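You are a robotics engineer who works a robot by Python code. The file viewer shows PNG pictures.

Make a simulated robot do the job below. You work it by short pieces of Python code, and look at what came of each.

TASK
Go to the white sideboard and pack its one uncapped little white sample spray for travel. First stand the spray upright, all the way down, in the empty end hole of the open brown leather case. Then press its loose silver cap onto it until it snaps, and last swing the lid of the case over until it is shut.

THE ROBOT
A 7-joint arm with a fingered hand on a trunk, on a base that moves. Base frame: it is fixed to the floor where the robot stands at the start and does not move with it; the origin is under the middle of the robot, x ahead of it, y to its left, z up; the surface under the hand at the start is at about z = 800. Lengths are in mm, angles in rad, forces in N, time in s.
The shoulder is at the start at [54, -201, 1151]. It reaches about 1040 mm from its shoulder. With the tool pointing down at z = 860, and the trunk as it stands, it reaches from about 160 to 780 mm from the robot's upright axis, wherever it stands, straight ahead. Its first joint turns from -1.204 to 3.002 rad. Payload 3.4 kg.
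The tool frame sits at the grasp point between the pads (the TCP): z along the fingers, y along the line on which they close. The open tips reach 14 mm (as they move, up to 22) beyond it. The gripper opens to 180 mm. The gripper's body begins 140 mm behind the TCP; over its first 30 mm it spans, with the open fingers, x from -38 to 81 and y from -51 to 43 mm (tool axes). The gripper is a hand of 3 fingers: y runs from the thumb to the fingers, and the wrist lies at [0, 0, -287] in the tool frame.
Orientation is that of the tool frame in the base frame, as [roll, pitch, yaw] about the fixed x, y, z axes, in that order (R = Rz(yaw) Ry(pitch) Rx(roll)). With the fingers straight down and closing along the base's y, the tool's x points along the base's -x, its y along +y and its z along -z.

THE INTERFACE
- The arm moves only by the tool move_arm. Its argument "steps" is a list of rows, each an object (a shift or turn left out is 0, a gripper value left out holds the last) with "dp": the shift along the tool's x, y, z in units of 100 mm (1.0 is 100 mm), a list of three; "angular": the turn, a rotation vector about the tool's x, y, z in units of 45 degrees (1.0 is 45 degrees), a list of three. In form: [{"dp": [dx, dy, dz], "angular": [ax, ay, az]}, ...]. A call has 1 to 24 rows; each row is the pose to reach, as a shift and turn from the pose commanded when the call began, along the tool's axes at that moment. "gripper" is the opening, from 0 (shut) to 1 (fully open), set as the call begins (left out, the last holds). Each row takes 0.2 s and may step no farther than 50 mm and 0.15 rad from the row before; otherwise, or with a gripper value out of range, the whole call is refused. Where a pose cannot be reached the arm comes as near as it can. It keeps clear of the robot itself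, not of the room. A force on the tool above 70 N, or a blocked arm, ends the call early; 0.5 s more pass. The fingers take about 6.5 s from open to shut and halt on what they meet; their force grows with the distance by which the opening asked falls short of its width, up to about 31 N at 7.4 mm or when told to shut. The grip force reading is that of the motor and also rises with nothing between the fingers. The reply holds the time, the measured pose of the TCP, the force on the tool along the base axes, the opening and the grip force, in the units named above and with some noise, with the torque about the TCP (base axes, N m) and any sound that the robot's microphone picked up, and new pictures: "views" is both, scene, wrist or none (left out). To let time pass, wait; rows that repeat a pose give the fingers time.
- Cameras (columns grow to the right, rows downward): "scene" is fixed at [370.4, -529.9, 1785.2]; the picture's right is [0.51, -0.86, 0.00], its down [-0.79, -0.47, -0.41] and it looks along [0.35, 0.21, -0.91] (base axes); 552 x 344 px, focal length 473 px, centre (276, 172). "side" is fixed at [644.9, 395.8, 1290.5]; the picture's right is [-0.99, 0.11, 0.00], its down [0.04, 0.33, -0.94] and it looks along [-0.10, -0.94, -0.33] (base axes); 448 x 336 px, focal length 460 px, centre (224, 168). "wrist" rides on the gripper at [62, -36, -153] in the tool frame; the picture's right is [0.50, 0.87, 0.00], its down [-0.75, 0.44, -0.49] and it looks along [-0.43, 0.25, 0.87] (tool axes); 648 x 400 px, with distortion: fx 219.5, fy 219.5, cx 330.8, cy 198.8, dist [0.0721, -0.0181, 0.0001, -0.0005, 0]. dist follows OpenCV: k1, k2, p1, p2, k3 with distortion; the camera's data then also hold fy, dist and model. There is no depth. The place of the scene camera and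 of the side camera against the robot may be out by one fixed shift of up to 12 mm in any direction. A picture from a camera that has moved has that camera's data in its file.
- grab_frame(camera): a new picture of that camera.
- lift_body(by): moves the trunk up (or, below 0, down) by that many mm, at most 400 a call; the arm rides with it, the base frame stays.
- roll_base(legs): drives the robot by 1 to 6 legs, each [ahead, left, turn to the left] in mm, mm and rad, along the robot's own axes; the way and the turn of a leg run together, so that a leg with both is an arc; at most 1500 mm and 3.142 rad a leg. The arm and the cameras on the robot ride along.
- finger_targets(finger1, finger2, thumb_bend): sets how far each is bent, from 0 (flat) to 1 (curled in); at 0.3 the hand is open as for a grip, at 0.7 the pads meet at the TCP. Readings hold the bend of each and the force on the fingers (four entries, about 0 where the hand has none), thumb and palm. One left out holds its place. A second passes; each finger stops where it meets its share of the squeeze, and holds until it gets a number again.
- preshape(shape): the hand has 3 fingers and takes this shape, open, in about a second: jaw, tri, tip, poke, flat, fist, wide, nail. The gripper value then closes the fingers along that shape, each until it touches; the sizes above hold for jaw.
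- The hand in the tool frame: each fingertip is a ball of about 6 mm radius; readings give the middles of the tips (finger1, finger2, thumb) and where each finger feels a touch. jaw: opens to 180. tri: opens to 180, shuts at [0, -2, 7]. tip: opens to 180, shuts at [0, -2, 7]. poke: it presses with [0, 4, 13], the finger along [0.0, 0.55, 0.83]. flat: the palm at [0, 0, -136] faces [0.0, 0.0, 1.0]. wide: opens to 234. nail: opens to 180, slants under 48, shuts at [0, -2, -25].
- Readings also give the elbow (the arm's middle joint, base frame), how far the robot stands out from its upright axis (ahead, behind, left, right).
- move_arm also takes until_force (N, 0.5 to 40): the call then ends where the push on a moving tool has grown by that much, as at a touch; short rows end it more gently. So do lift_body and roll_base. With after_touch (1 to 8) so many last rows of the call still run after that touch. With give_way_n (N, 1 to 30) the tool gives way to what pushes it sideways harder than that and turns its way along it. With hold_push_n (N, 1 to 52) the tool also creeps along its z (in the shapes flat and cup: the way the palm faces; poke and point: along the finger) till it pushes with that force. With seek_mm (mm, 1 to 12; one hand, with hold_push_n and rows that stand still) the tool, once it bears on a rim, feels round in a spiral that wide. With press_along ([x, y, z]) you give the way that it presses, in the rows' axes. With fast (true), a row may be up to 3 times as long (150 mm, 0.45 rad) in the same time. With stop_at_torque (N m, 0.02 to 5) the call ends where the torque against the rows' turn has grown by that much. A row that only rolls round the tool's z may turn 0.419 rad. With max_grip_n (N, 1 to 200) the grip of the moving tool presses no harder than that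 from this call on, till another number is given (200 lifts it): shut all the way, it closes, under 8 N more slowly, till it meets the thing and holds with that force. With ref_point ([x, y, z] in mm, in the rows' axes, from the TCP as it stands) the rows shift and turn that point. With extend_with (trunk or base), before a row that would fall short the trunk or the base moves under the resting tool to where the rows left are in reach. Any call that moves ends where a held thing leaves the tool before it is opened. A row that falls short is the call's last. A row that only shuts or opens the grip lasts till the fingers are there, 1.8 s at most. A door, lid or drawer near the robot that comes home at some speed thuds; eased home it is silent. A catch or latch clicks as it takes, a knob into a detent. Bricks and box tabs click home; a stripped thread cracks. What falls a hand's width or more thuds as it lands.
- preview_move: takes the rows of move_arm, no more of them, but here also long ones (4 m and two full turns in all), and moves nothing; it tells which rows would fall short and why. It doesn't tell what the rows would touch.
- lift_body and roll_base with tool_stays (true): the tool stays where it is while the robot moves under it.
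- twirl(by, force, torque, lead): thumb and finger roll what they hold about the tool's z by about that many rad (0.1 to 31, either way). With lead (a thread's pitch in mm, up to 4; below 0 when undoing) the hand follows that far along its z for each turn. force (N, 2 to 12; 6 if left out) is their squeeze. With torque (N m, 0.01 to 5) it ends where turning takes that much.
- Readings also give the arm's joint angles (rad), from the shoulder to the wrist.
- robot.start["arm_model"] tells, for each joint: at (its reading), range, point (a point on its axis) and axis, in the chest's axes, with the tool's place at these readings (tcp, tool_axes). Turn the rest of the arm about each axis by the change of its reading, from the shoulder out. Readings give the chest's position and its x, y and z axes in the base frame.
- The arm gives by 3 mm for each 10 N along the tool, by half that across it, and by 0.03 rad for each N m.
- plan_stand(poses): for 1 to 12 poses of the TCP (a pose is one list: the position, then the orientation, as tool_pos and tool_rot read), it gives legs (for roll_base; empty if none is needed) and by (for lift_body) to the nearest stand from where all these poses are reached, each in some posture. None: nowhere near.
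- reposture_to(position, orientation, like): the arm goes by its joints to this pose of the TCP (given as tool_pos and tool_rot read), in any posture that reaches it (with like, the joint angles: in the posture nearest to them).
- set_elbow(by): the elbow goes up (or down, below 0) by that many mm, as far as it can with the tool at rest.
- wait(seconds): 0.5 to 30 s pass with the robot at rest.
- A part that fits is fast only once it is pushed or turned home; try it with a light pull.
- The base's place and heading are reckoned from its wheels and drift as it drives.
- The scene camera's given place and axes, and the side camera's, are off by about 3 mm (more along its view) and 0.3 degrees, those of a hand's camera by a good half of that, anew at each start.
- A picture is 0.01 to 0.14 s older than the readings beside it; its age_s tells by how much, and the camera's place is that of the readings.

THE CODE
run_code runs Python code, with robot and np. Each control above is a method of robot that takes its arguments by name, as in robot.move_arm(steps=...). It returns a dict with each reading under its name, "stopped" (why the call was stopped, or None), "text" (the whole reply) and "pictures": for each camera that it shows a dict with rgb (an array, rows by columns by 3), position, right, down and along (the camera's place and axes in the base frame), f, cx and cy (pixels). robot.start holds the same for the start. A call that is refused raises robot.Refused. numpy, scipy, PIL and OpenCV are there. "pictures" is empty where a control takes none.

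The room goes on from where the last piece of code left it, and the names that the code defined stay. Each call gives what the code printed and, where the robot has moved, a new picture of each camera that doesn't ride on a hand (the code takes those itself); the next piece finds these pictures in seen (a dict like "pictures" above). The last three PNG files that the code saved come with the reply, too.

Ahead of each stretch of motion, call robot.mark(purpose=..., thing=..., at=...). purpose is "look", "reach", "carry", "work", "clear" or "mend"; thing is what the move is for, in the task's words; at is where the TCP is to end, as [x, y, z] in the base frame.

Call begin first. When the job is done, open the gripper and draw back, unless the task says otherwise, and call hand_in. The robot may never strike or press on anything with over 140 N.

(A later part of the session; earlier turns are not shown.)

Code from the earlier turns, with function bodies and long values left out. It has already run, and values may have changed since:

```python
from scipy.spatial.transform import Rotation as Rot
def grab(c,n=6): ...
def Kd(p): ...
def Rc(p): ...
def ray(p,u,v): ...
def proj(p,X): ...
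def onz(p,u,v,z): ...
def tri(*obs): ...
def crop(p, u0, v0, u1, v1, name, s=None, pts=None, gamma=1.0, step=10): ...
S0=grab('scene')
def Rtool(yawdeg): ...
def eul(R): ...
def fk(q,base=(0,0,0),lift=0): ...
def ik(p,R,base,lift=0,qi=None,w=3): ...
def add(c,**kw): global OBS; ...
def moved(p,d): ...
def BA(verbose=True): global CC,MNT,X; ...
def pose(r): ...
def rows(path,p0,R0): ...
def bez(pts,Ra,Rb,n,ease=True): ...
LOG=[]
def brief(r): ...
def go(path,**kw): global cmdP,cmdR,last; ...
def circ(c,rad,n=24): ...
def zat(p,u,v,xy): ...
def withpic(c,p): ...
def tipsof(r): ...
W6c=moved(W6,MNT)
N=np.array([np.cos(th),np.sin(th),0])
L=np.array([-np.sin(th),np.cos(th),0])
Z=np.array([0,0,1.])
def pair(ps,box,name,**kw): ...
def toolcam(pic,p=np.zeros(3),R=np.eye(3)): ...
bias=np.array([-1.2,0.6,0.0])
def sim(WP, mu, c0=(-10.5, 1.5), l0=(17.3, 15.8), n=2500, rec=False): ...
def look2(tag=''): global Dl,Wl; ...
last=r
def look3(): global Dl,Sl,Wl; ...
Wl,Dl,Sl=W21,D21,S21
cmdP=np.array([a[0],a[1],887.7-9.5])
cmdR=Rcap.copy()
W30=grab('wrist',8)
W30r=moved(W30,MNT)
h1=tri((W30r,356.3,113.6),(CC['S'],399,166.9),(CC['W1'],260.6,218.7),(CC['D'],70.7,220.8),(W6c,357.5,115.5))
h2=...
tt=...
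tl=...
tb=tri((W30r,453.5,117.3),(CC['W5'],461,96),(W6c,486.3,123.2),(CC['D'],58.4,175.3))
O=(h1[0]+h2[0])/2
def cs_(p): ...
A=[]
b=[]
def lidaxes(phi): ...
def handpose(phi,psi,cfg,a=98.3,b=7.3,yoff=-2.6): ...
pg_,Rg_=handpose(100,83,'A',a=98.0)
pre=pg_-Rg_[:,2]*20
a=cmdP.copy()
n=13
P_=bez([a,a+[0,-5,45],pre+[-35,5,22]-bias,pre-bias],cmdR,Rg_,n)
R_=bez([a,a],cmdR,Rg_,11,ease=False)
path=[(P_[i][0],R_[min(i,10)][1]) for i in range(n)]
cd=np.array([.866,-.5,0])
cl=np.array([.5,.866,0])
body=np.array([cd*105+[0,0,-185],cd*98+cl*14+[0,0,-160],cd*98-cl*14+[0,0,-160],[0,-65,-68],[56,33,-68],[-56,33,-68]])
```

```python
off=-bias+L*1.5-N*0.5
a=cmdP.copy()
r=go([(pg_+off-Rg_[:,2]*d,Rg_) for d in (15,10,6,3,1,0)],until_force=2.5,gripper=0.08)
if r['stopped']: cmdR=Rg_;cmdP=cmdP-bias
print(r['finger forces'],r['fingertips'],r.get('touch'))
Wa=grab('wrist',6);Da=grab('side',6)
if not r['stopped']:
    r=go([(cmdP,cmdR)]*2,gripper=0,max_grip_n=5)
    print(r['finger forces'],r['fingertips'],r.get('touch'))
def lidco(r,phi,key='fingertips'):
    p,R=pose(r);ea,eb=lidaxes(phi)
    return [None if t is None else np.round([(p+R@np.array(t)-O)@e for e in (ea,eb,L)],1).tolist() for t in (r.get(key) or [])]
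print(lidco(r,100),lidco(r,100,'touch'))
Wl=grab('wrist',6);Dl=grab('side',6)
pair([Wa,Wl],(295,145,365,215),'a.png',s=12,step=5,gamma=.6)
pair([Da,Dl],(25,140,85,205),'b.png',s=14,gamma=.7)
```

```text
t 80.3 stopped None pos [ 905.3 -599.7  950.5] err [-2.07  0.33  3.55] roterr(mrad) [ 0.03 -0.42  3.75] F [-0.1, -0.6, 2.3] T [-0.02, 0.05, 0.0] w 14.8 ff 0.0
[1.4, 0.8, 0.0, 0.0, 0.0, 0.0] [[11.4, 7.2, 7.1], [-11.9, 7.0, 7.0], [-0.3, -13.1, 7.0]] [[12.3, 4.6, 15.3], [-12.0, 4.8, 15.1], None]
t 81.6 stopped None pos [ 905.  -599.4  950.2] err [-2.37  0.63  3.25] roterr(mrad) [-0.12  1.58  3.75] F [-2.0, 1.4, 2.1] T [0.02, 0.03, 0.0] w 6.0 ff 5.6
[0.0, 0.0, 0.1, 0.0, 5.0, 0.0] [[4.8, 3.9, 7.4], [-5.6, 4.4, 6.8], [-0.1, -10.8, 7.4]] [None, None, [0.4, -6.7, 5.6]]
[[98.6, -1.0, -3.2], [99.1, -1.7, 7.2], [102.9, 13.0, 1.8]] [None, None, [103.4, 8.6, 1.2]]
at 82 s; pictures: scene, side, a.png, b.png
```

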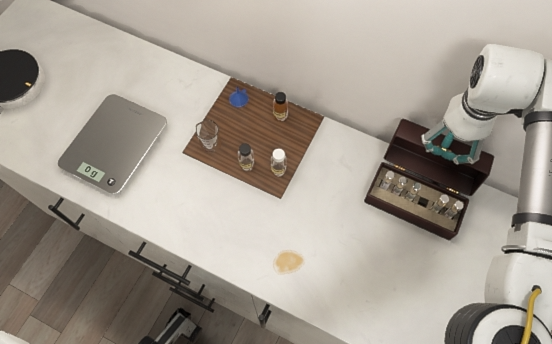

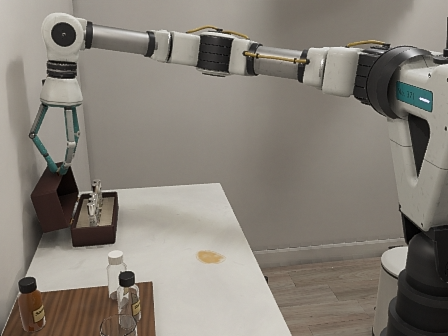

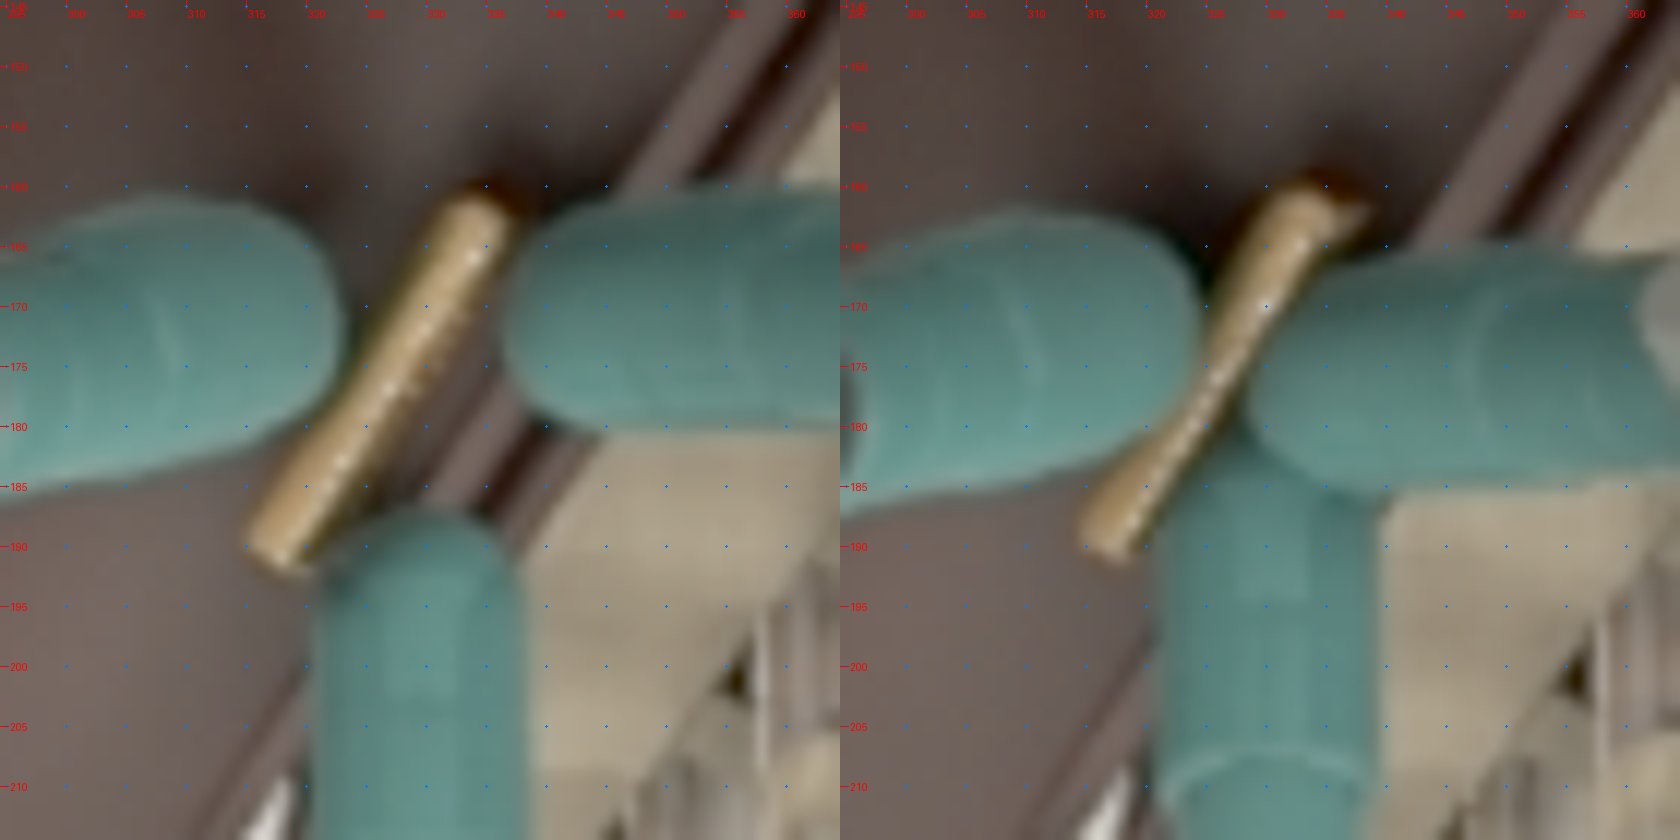

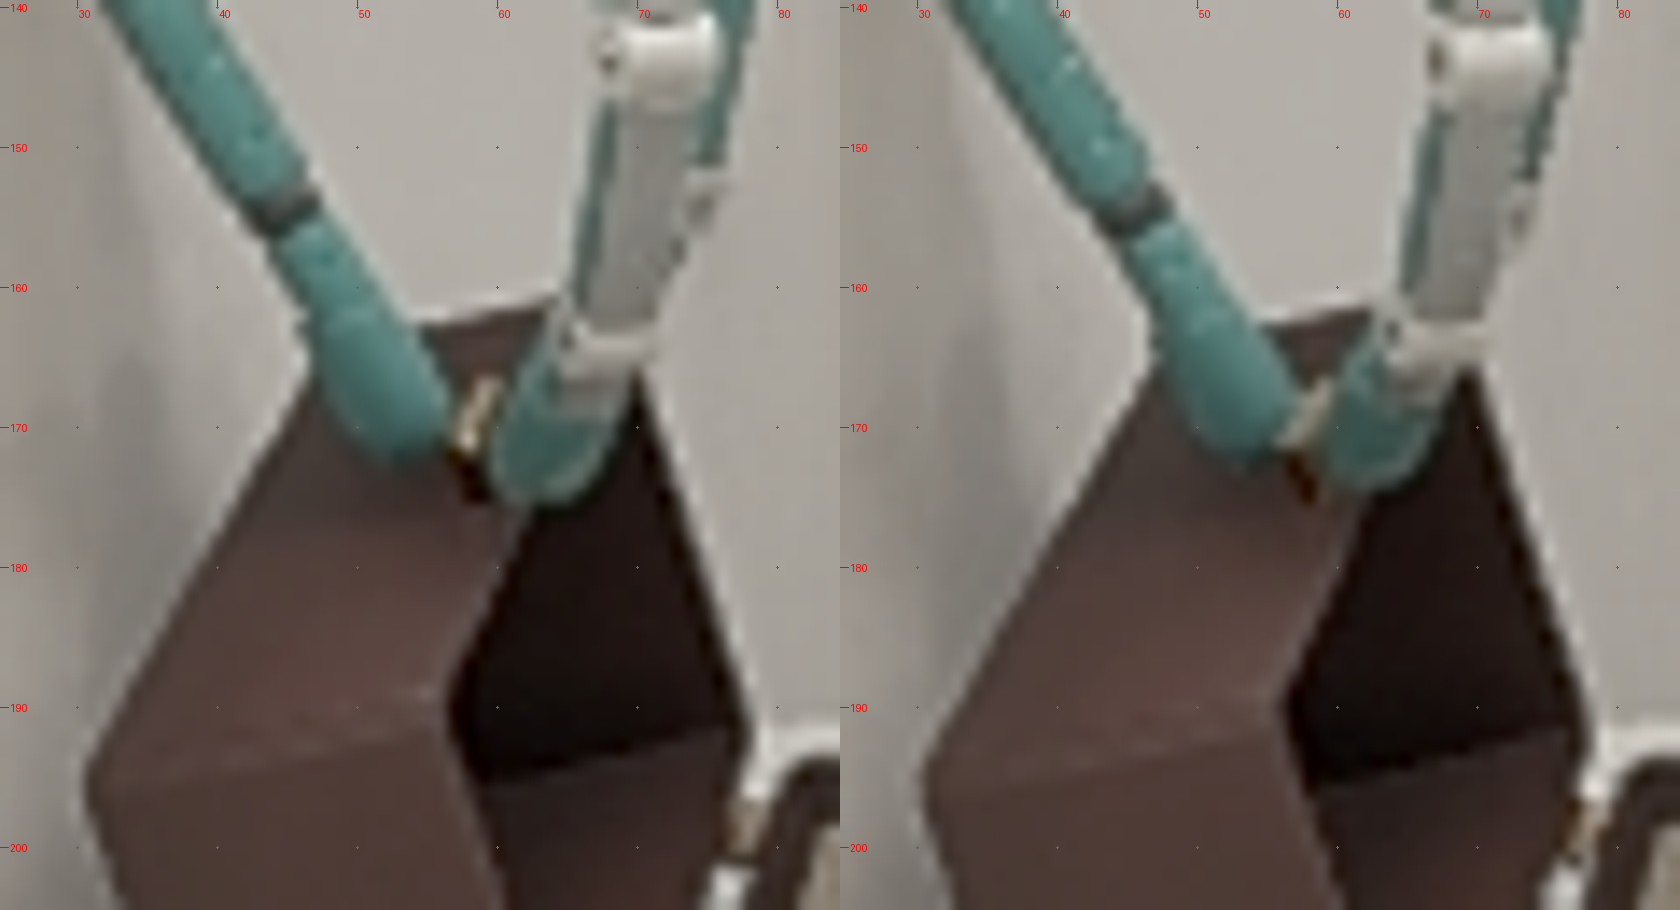

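```python
bias2=np.array([-1.4,0.6,1.0])
def arcpose(phi,da=0):
    dl=np.interp(phi,[0,40,70,85,100],[7,3,-1,-6,-17])
    ea,eb=lidaxes(phi);ha,hb=lidaxes(phi+dl);z=-ha;y=-hb;R=np.c_[np.cross(y,z),y,z]
    ac=98.7+7.4*abs(np.sin(np.radians(dl)))+da
    return O+ea*ac+eb*6.2+L*1.7-R@np.array([0,-3.3,7])-bias2,R
print(arcpose(100)[0],cmdP)
full=[arcpose(ph) for ph in np.linspace(96,-1,20)]
pv=robot.preview_move(steps=rows(full,cmdP,cmdR))['text'];print(pv)
def lidpts(phi):
    ea,eb=lidaxes(phi)
    return np.array([O+ea*a_+eb*b_+L*l_ for a_ in (3.3,90.3) for b_ in (0,51.5) for l_ in (-98.8,98.8)])
def lidlook(phi):
    global Wl,Dl,Sl
    r=last;ea,eb=lidaxes(phi)
    print(r['finger forces'],r['fingertips'],lidco(r,phi),lidco(r,phi,'touch'),'F radial,tang',np.array(r['force'])@ea,np.array(r['force'])@eb,r['joint angles'],r['elbow'],[l for l in r['text'].split('\n') if 'heard' in l])
    Wp=Wl;Wl=grab('wrist',6);Dl=grab('side',6);Sl=grab('scene',6)
    pair([Wp,Wl],(295,145,365,215),'a.png',s=12,step=5,gamma=.6)
    crop(withpic('D',Dl),20,135,170,260,'b.png',gamma=.7,pts=lidpts(phi))
if 'every row' in pv:
    robot.mark(purpose='work',thing='lid of the case',at=arcpose(0)[0].tolist())
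    r=go([arcpose(ph) for ph in (98.5,96,93,89,85,81,77,73,69,65,62,60)])
    lidlook(60)
```

```text
[ 906.78 -599.89  948.87] [ 907.37 -600.03  946.95]
every row is in reach
fingertips at the last pose, as now bent (base frame): [[786.0, -613.0, 843.0], [785.0, -603.0, 843.0], [787.0, -608.0, 858.0]]
t 84.4 stopped None pos [ 835.  -605.   939.7] err [-2.15  0.12  2.56] roterr(mrad) [-3.01 -0.03 -2.25] F [-1.5, -0.7, 3.6] T [0.02, -0.04, 0.01] w 5.6 ff 5.6
[0.0, 0.0, 0.0, 0.0, 5.4, 0.0] [[4.9, 2.7, 7.5], [-4.1, 2.5, 7.0], [-0.1, -10.8, 7.4]] [[100.0, 0.3, -3.6], [100.5, 0.5, 5.4], [100.0, 13.8, 1.3]] [None, None, [100.3, 10.1, 0.9]] F radial,tang 3.8918228581570307 0.4591650756140994 [1.717, 1.091, -1.454, 1.726, -1.824, 1.281, 0.593] [427.6, -845.5, 1159.8] []
at 84 s; pictures: scene, side, a.png, b.png
```

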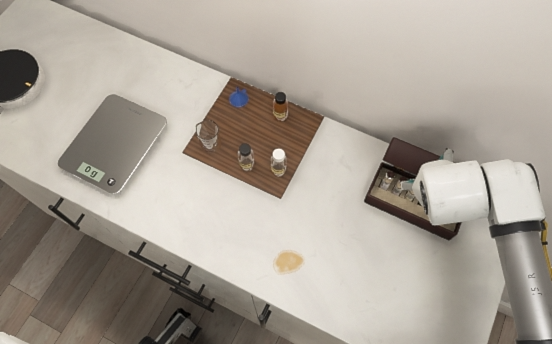

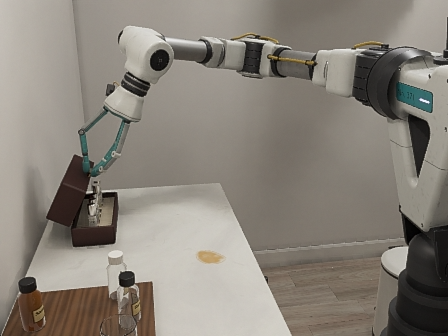

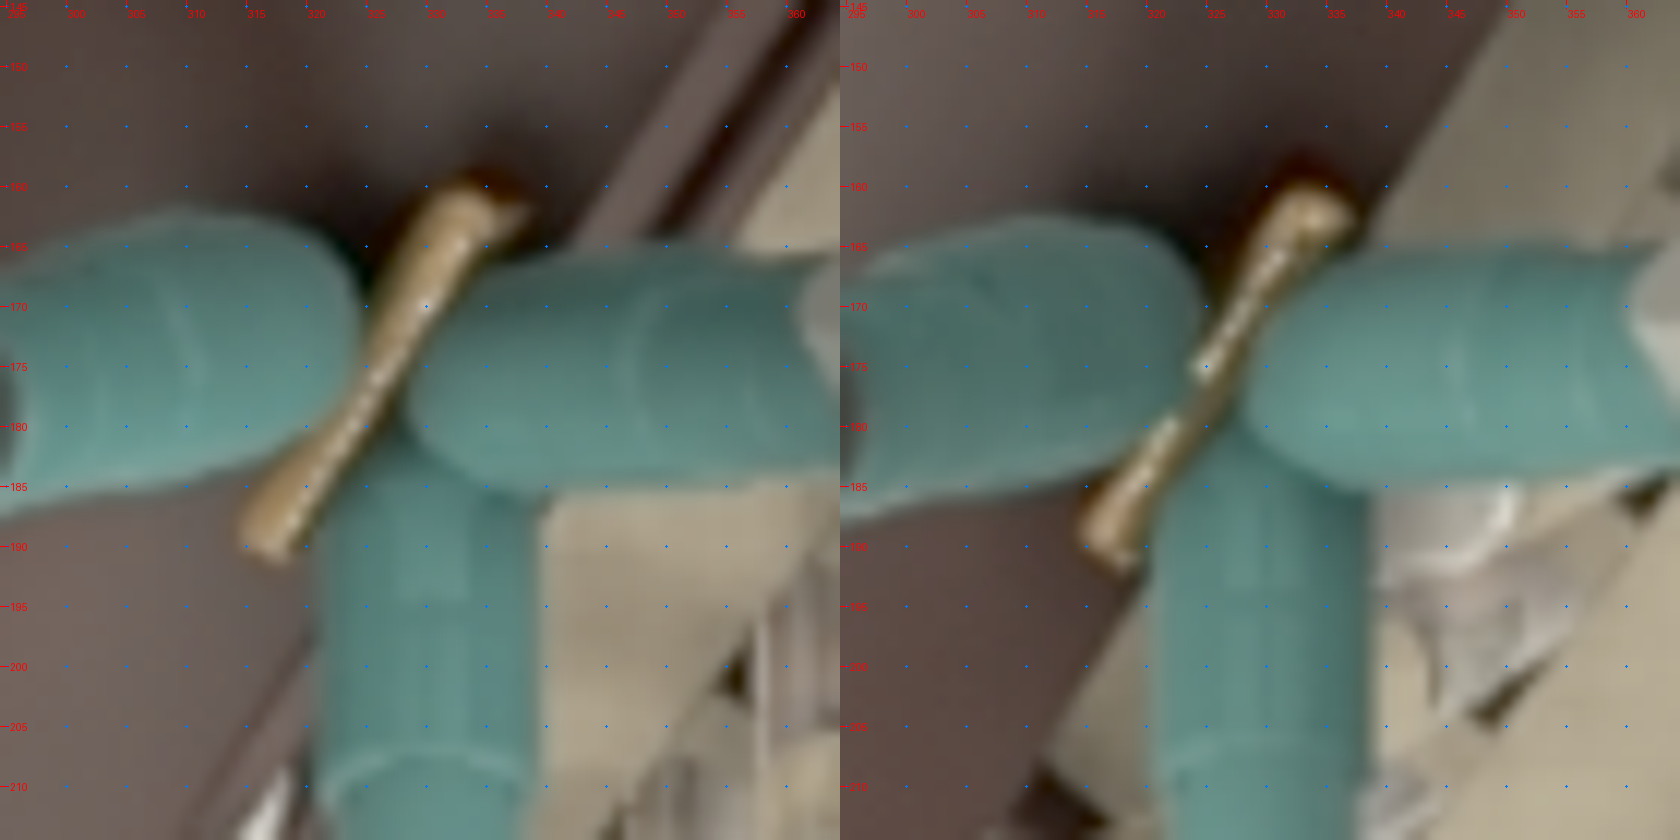

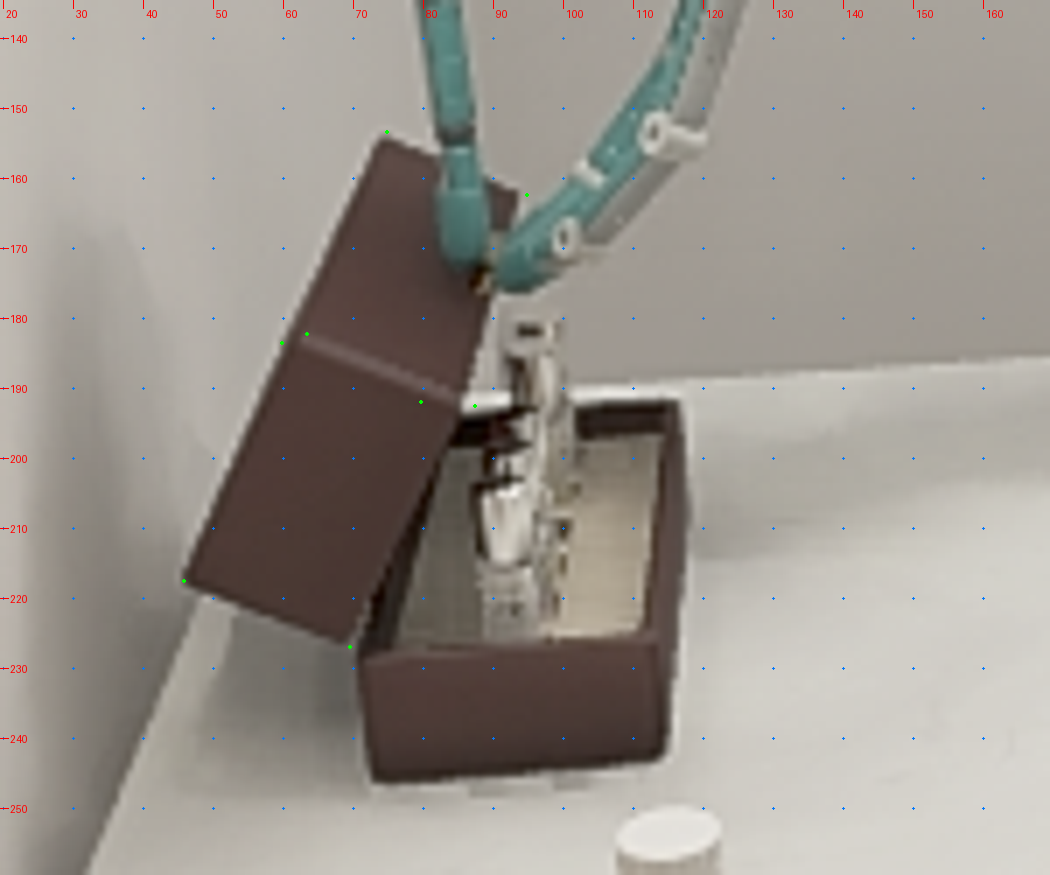

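```python
r=go([arcpose(ph,1.6) for ph in (58,55,51,47,43,39,35.5,32,29,26.5,24,22,20,18,16,14,12)])
lidlook(12)
```

```text
t 90.4 stopped None pos [ 779.7 -608.7  870.9] err [-2.71  0.54  0.76] roterr(mrad) [-1.19  2.45  1.75] F [0.2, 1.3, 0.0] T [-0.02, 0.01, 0.02] w 5.4 ff 4.8
[0.0, 0.0, 0.0, 0.0, 5.1, 0.0] [[4.9, 2.7, 7.5], [-4.1, 2.5, 7.0], [1.0, -9.7, 7.6]] [[102.4, -0.3, -3.2], [102.9, -0.1, 5.8], [101.0, 12.0, 0.8]] [None, None, [102.6, 8.2, 2.0]] F radial,tang -0.29042118944562456 0.061730929464680076 [-0.079, 0.567, 0.246, 2.231, -2.621, 0.803, 0.143] [190.4, -734.0, 829.0] []
at 90 s; pictures: scene, side, a.png, b.png
```

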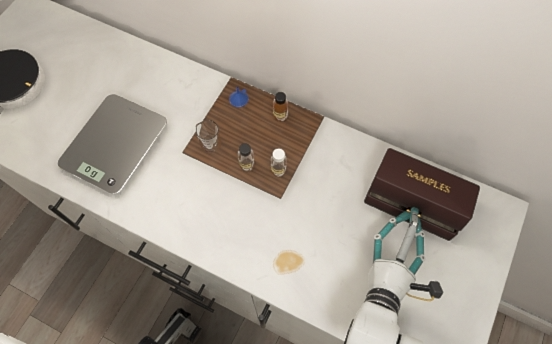

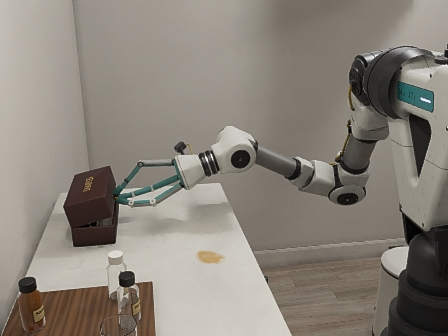

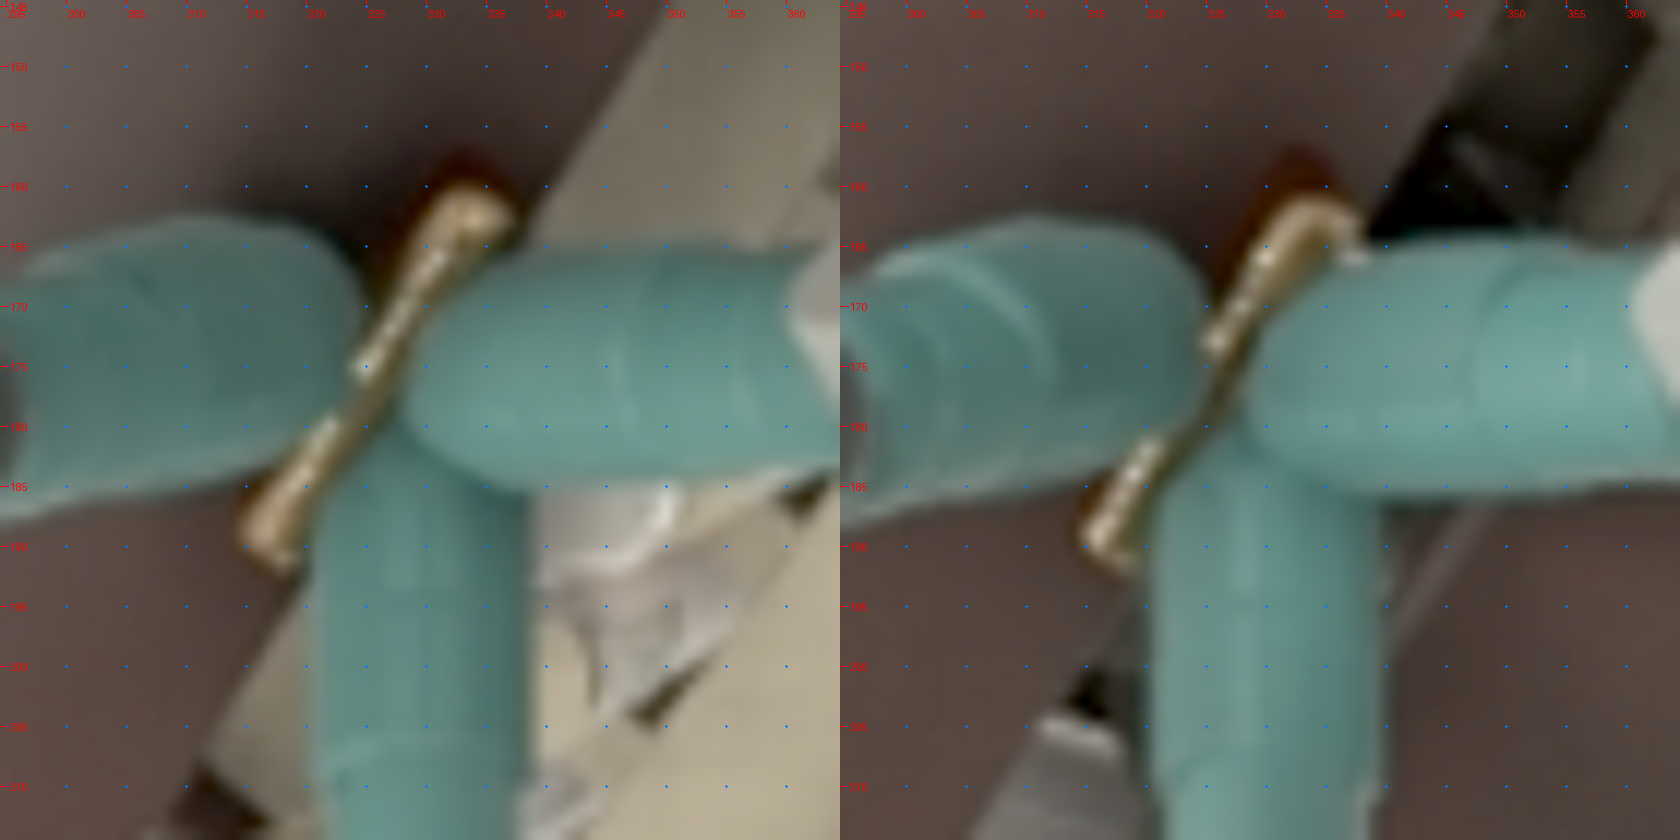

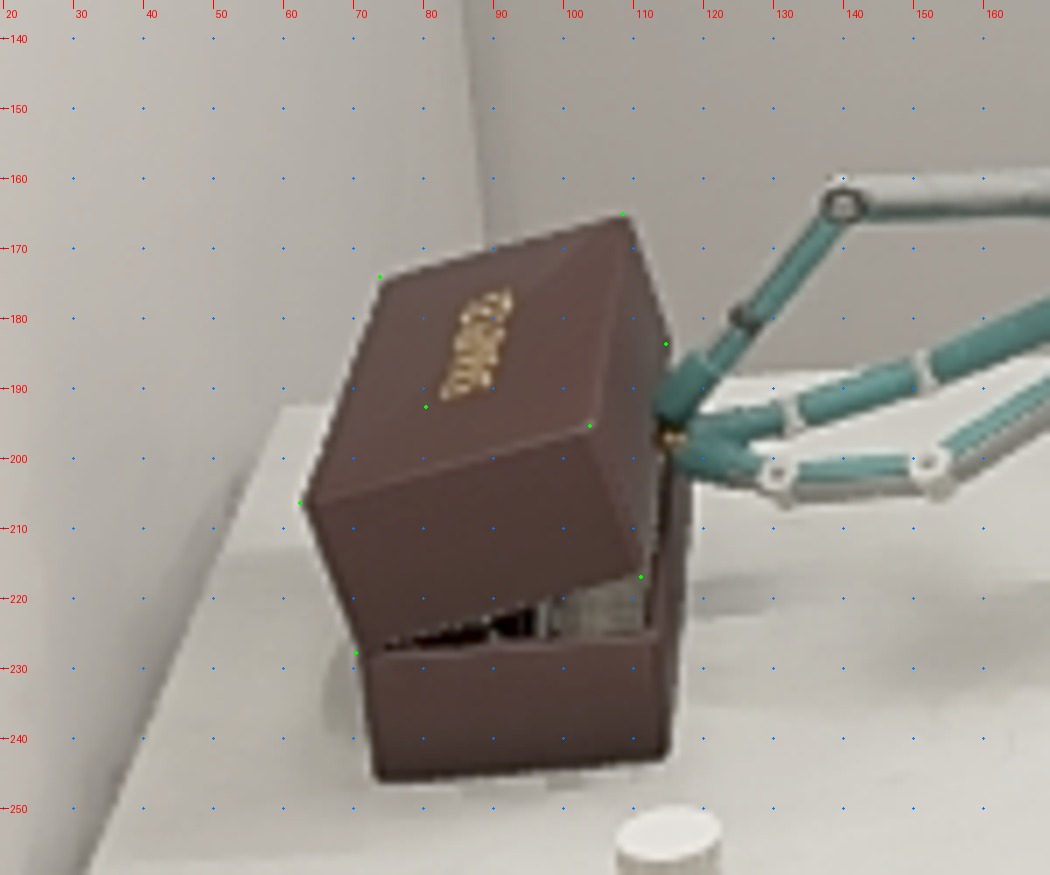

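```python
phs=(10.5,8.5,6.5,5,3.5,2.3,1.2,0.3,-0.5,-1.3,-2.1,-2.8)
r=go([arcpose(ph,0.8) for ph in phs],until_force=3.5)
print(r['text'])
lidlook(0)
```

```text
t 93.4 stopped stopped in row 12: the force on the tool changed by as much as was asked; the commanded pose now lies on the row's line, as far along as the tool got pos [ 777.2 -608.1  848.3] err [0. 0. 0.] roterr(mrad) [0. 0. 0.] F [-1.0, 0.2, 1.7] T [0.04, -0.07, 0.01] w 5.8 ff 5.1
time: 93.4
tool_pos: [777.2, -608.1, 848.3]
tool_rot: [-1.657, -0.001, -1.496]
force: [-1.0, 0.2, 1.7]
ft_torque: [0.04, -0.07, 0.01]
width: 5.8
finger_force: 5.1
shape: jaw
bend: [0.7, 0.7, 0.67]
finger forces: [0.1, 0.0, 0.0, 0.0, 5.7, 0.0]
fingertips: [[4.9, 2.7, 7.5], [-4.1, 2.5, 7.0], [-0.1, -11.2, 7.2]]
touch: [-, -, [-0.1, -7.1, 6.9]]
joint angles: [-0.201, 0.428, 0.225, 2.075, -2.52, 0.323, -0.136]
elbow: [141.0, -688.7, 811.4]
joints allow a turn about the tool's z of: [2.269, -3.316]
trunk travel left (down, up): [-260.0, 283.0]
robot x, y, heading: [160.1, -316.6, 0.007]
stands out: [629.0, 280.0, 265.0, 444.0]
chest position: [198.9, -325.4, 1153.0]
chest axes: [[0.9934, 0.0073, -0.1141], [-0.0069, 1.0, 0.0041], [0.1142, -0.0033, 0.9935]]
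stopped in row 12: the force on the tool changed by as much as was asked; the commanded pose now lies on the row's line, as far along as the tool got
[0.1, 0.0, 0.0, 0.0, 5.7, 0.0] [[4.9, 2.7, 7.5], [-4.1, 2.5, 7.0], [-0.1, -11.2, 7.2]] [[101.7, -0.1, -2.4], [102.2, 0.1, 6.6], [100.8, 13.8, 2.6]] [None, None, [101.5, 9.7, 2.6]] F radial,tang 0.9821893881598502 1.7 [-0.201, 0.428, 0.225, 2.075, -2.52, 0.323, -0.136] [141.0, -688.7, 811.4] []
at 93 s; pictures: scene, side, a.png, b.png
```

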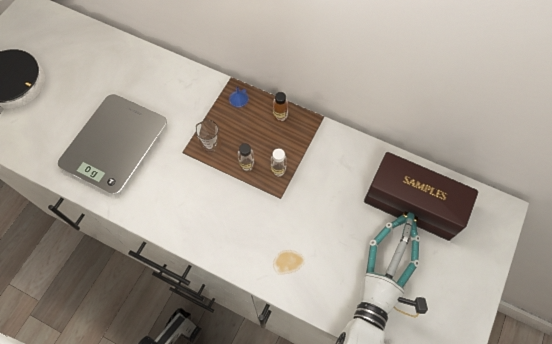

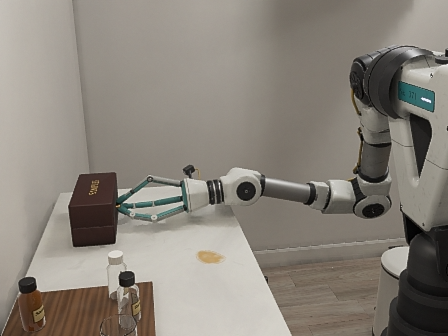

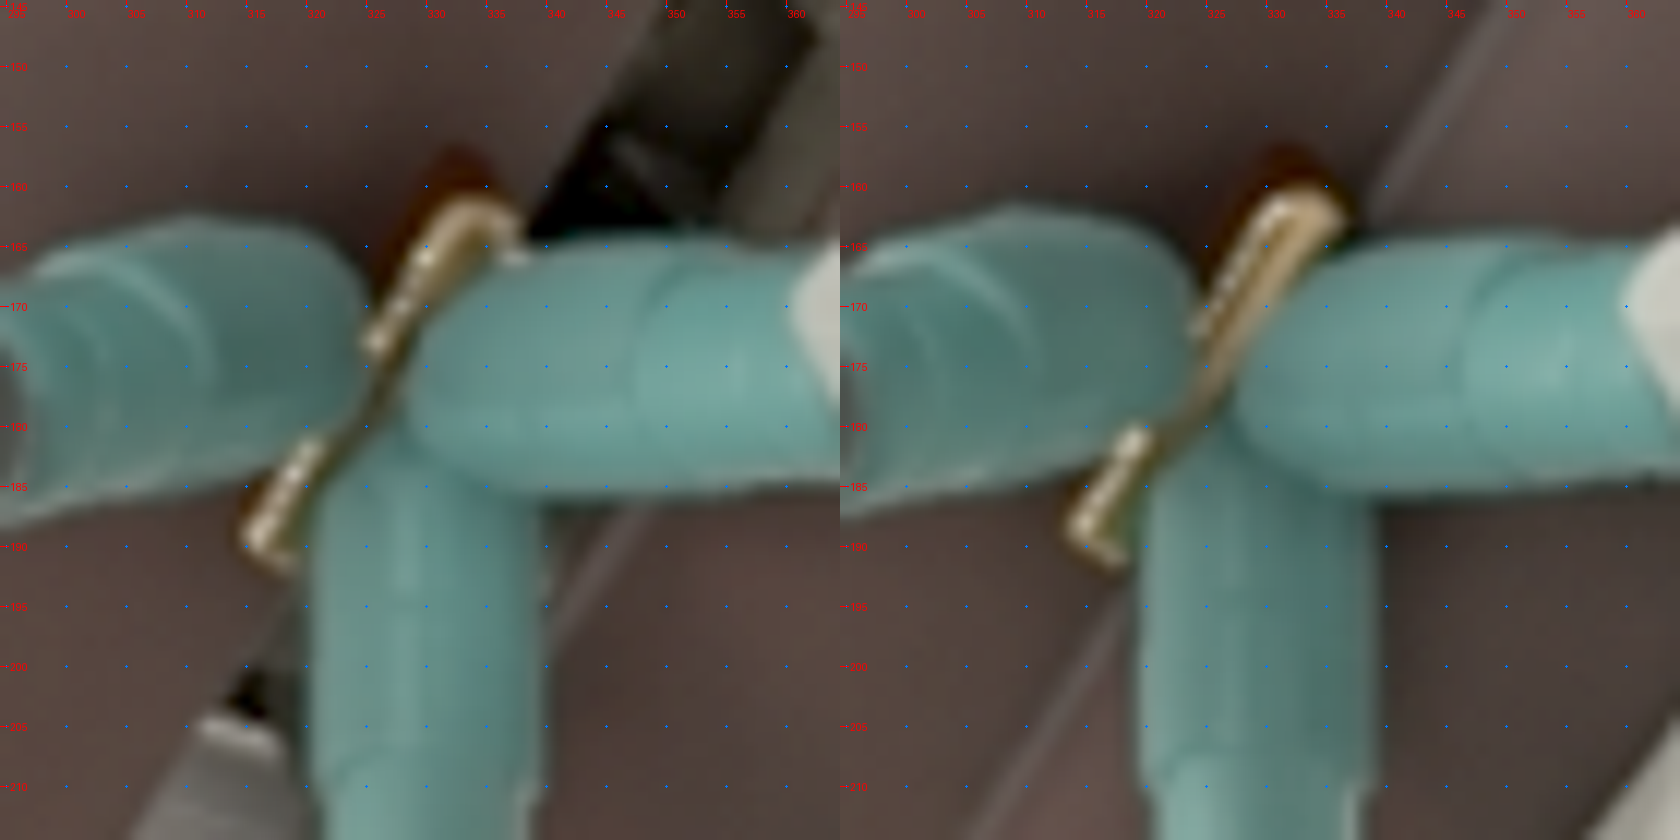

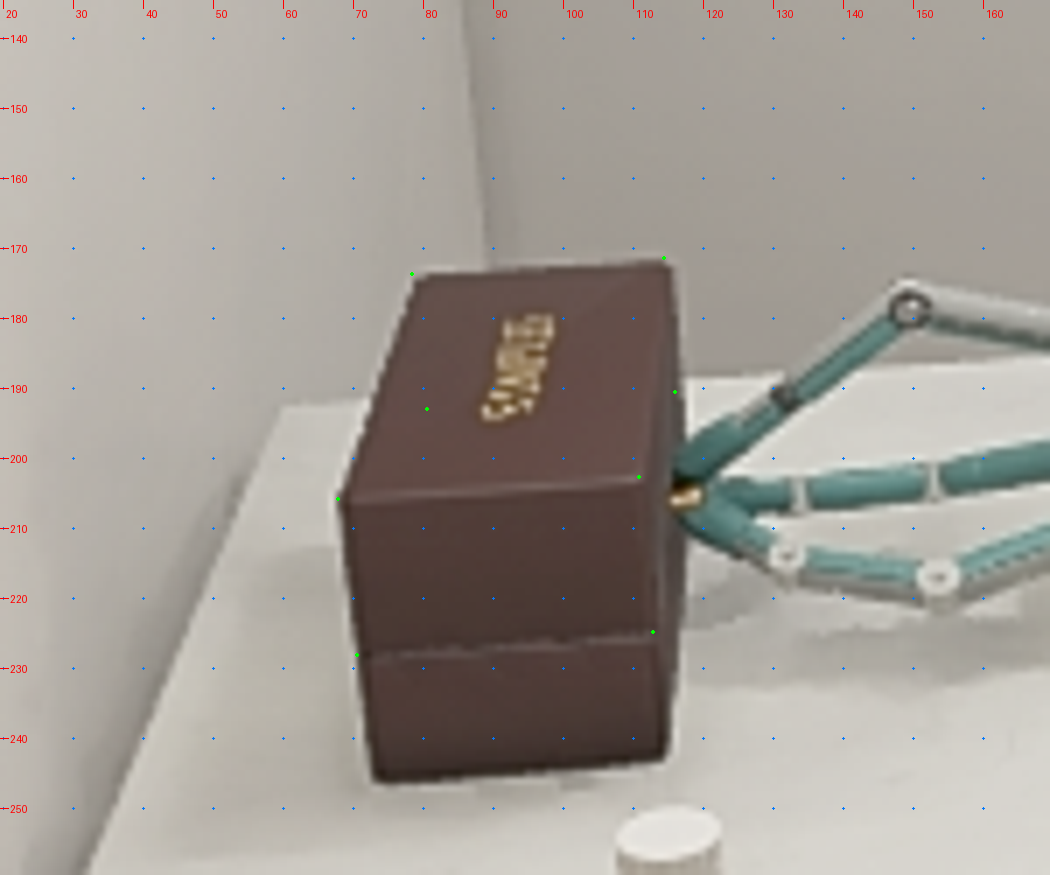

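```python
robot.mark(purpose='clear',thing='lid of the case',at=[680,-615,975])
cmdP=cmdP-bias2
a=cmdP.copy();Ra=cmdR.copy()
Rb=Rot.from_rotvec(L*np.radians(8)).as_matrix()@Ra
path=[(a+[0,0,0.8],Ra),(a-N*0.5+[0,0,1.2],Ra),(a-N*3+[0,0,1.6],Ra),(a-N*10+[0,0,2.5],Ra),(a-N*21+[0,0,4],Ra)]
b=path[-1][0]
path+=bez([b,b-N*45+[0,0,10],[680,-615,975]],Ra,Rb,10,ease=False)
pv=robot.preview_move(steps=rows(path,cmdP,cmdR))['text'];print(pv)
if 'every row' in pv:
    r=go(path,gripper=0.5)
    print(r['text'])
Sf=grab('scene',8);Df=grab('side',8);Wf=grab('wrist',8)
pair([S0,Sf],(170,60,540,290),'a.png',s=2,step=50)
crop(Df,40,150,150,260,'b.png',gamma=.6)
crop(Wf,120,0,560,300,'c.png',gamma=.6,s=3,step=50)
print([l for rr in LOG for l in rr['text'].split('\n') if 'heard' in l])
```

```text
would fall short: row 15 (row 15: joint 4 at its end (1 is at the shoulder); short by 9.0 mm and 0.0 rad; the last pose is in reach with the trunk moved by 50.0 mm; with extend_with the robot looks for a place from which the rows are in reach)
fingertips at the last pose, as now bent (base frame): [[686.0, -620.0, 971.0], [686.0, -611.0, 971.0], [689.0, -614.0, 985.0]]
['heard: snap']
at 93 s; pictures: scene, side, a.png, b.png, c.png
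```

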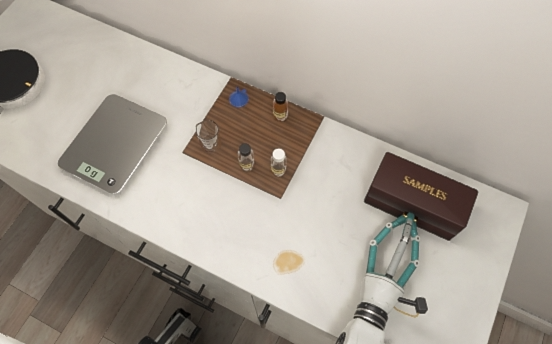

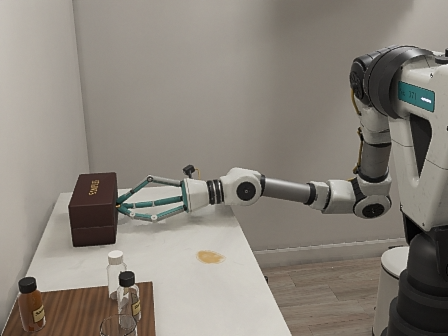

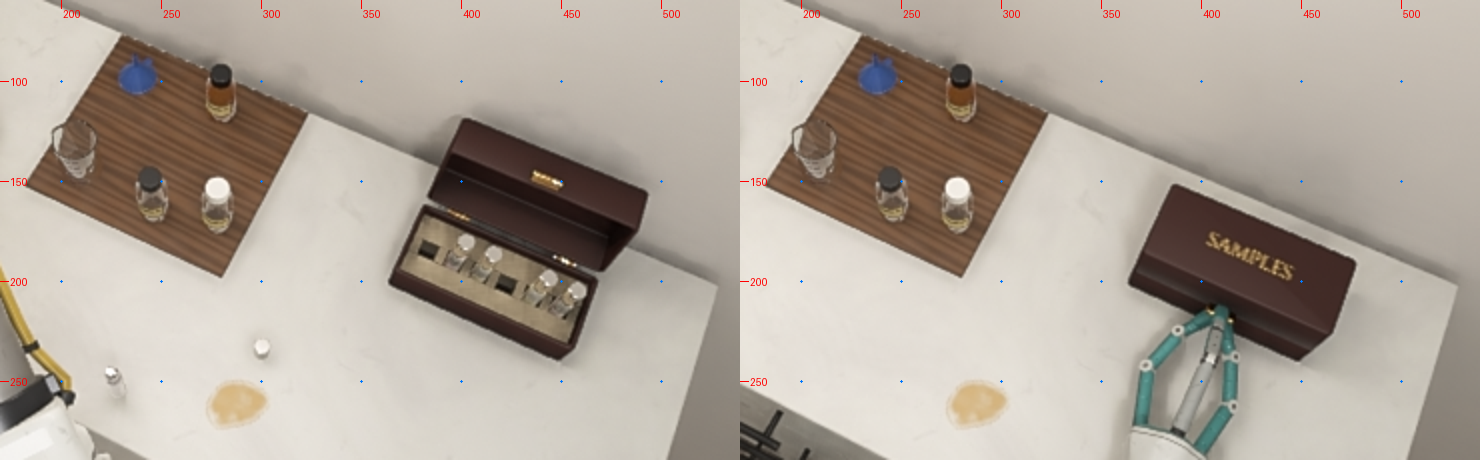

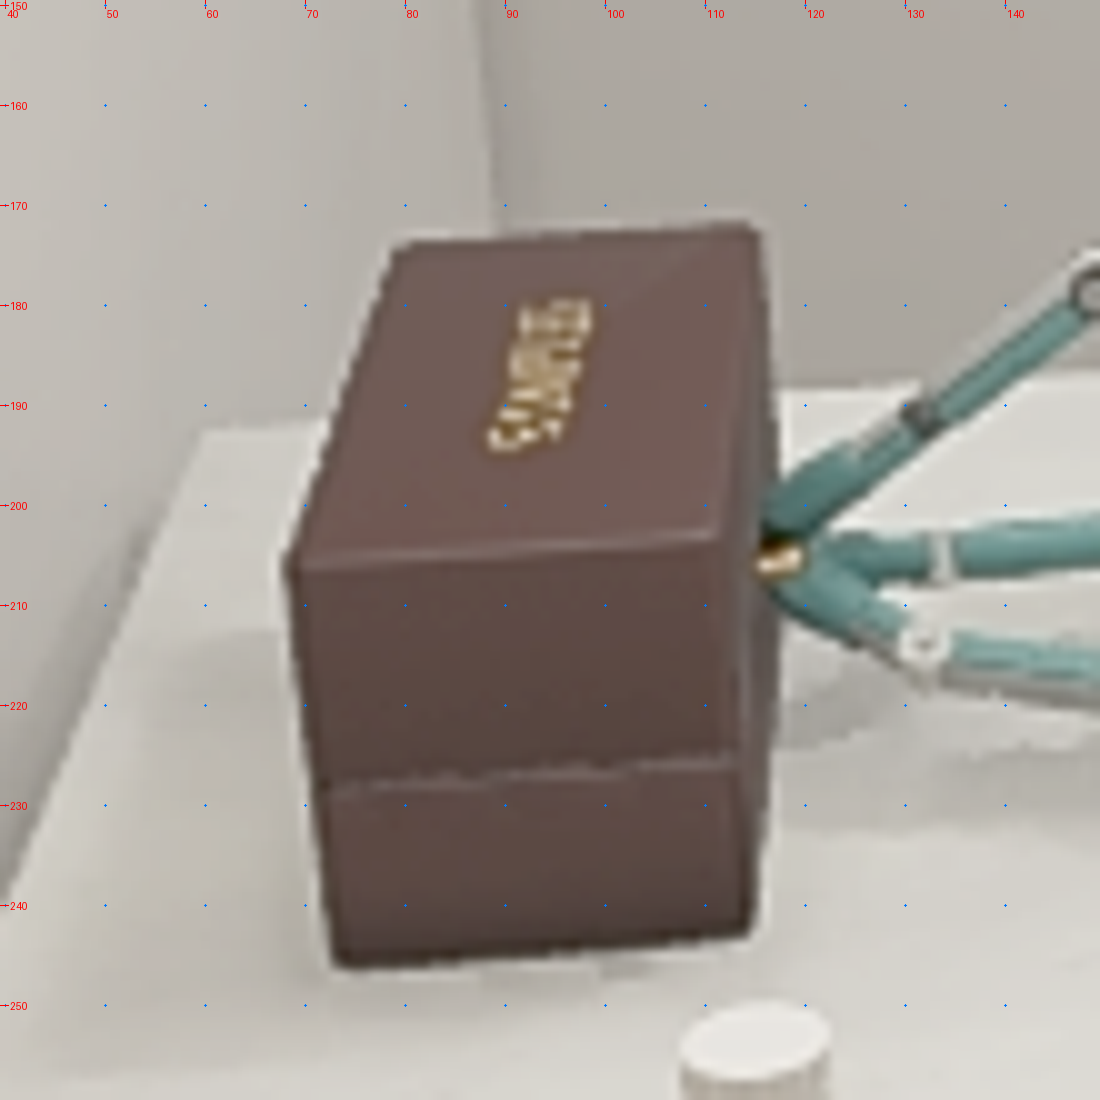

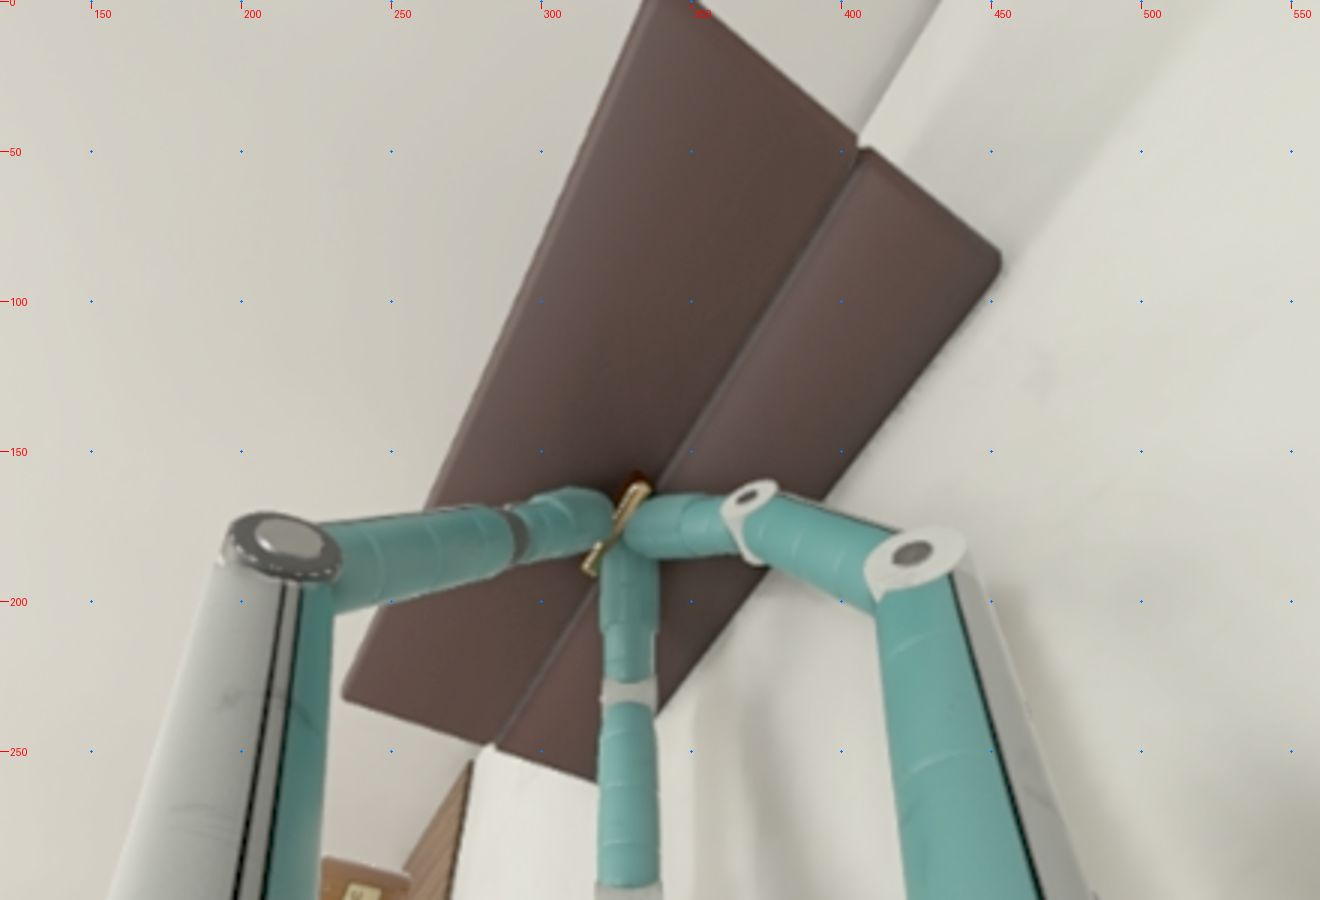

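```python
Rb=Rot.from_rotvec(L*np.radians(4)).as_matrix()@Ra
path=path[:5]+bez([b,b-N*45+[0,0,10],[695,-625,945]],Ra,Rb,10,ease=False)
pv=robot.preview_move(steps=rows(path,cmdP,cmdR))['text'];print(pv)
if 'every row' in pv:
    robot.mark(purpose='clear',thing='lid of the case',at=[695,-625,945])
    r=go(path,gripper=0.55)
    print(r['text'])
Sf=grab('scene',8);Df=grab('side',8);Wf=grab('wrist',8)
pair([S0,Sf],(170,60,540,290),'a.png',s=2,step=50)
crop(Df,40,150,150,260,'b.png',gamma=.6)
crop(Wf,220,50,560,350,'c.png',gamma=.6,s=3,step=50)
print([l for rr in LOG for l in rr['text'].split('\n') if 'heard' in l])
```

```text
every row is in reach
fingertips at the last pose, as now bent (base frame): [[702.0, -630.0, 942.0], [701.0, -621.0, 942.0], [703.0, -625.0, 955.0]]
t 97.8 stopped None pos [ 693.6 -625.6  945.2] err [-1.4 -0.6  0.2] roterr(mrad) [-0.15  2.18  0.93] F [-0.5, 0.0, -1.0] T [-0.02, 0.01, 0.01] w 99.0 ff 0.2
time: 97.8
tool_pos: [693.6, -625.6, 945.2]
tool_rot: [-1.729, -0.001, -1.495]
force: [-0.5, 0.0, -1.0]
ft_torque: [-0.02, 0.01, 0.01]
width: 99.0
finger_force: 0.2
shape: jaw
bend: [0.48, 0.48, 0.48]
finger forces: [0.0, 0.0, 0.0, 0.1, 0.1, 0.0]
fingertips: [[48.2, 28.7, 7.5], [-48.0, 28.2, 8.1], [0.0, -55.8, 6.3]]
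joint angles: [-0.353, 0.45, 0.536, 2.44, -2.391, 0.675, -0.045]
elbow: [91.7, -702.1, 835.3]
joints allow a turn about the tool's z of: [2.269, -3.665]
trunk travel left (down, up): [-260.0, 283.0]
robot x, y, heading: [160.1, -316.6, 0.007]
stands out: [552.0, 280.0, 265.0, 469.0]
chest position: [198.7, -325.8, 1153.3]
chest axes: [[0.9935, 0.0074, -0.1136], [-0.0069, 1.0, 0.0045], [0.1137, -0.0036, 0.9935]]
['heard: snap']
at 98 s; pictures: scene, side, a.png, b.png, c.png
```

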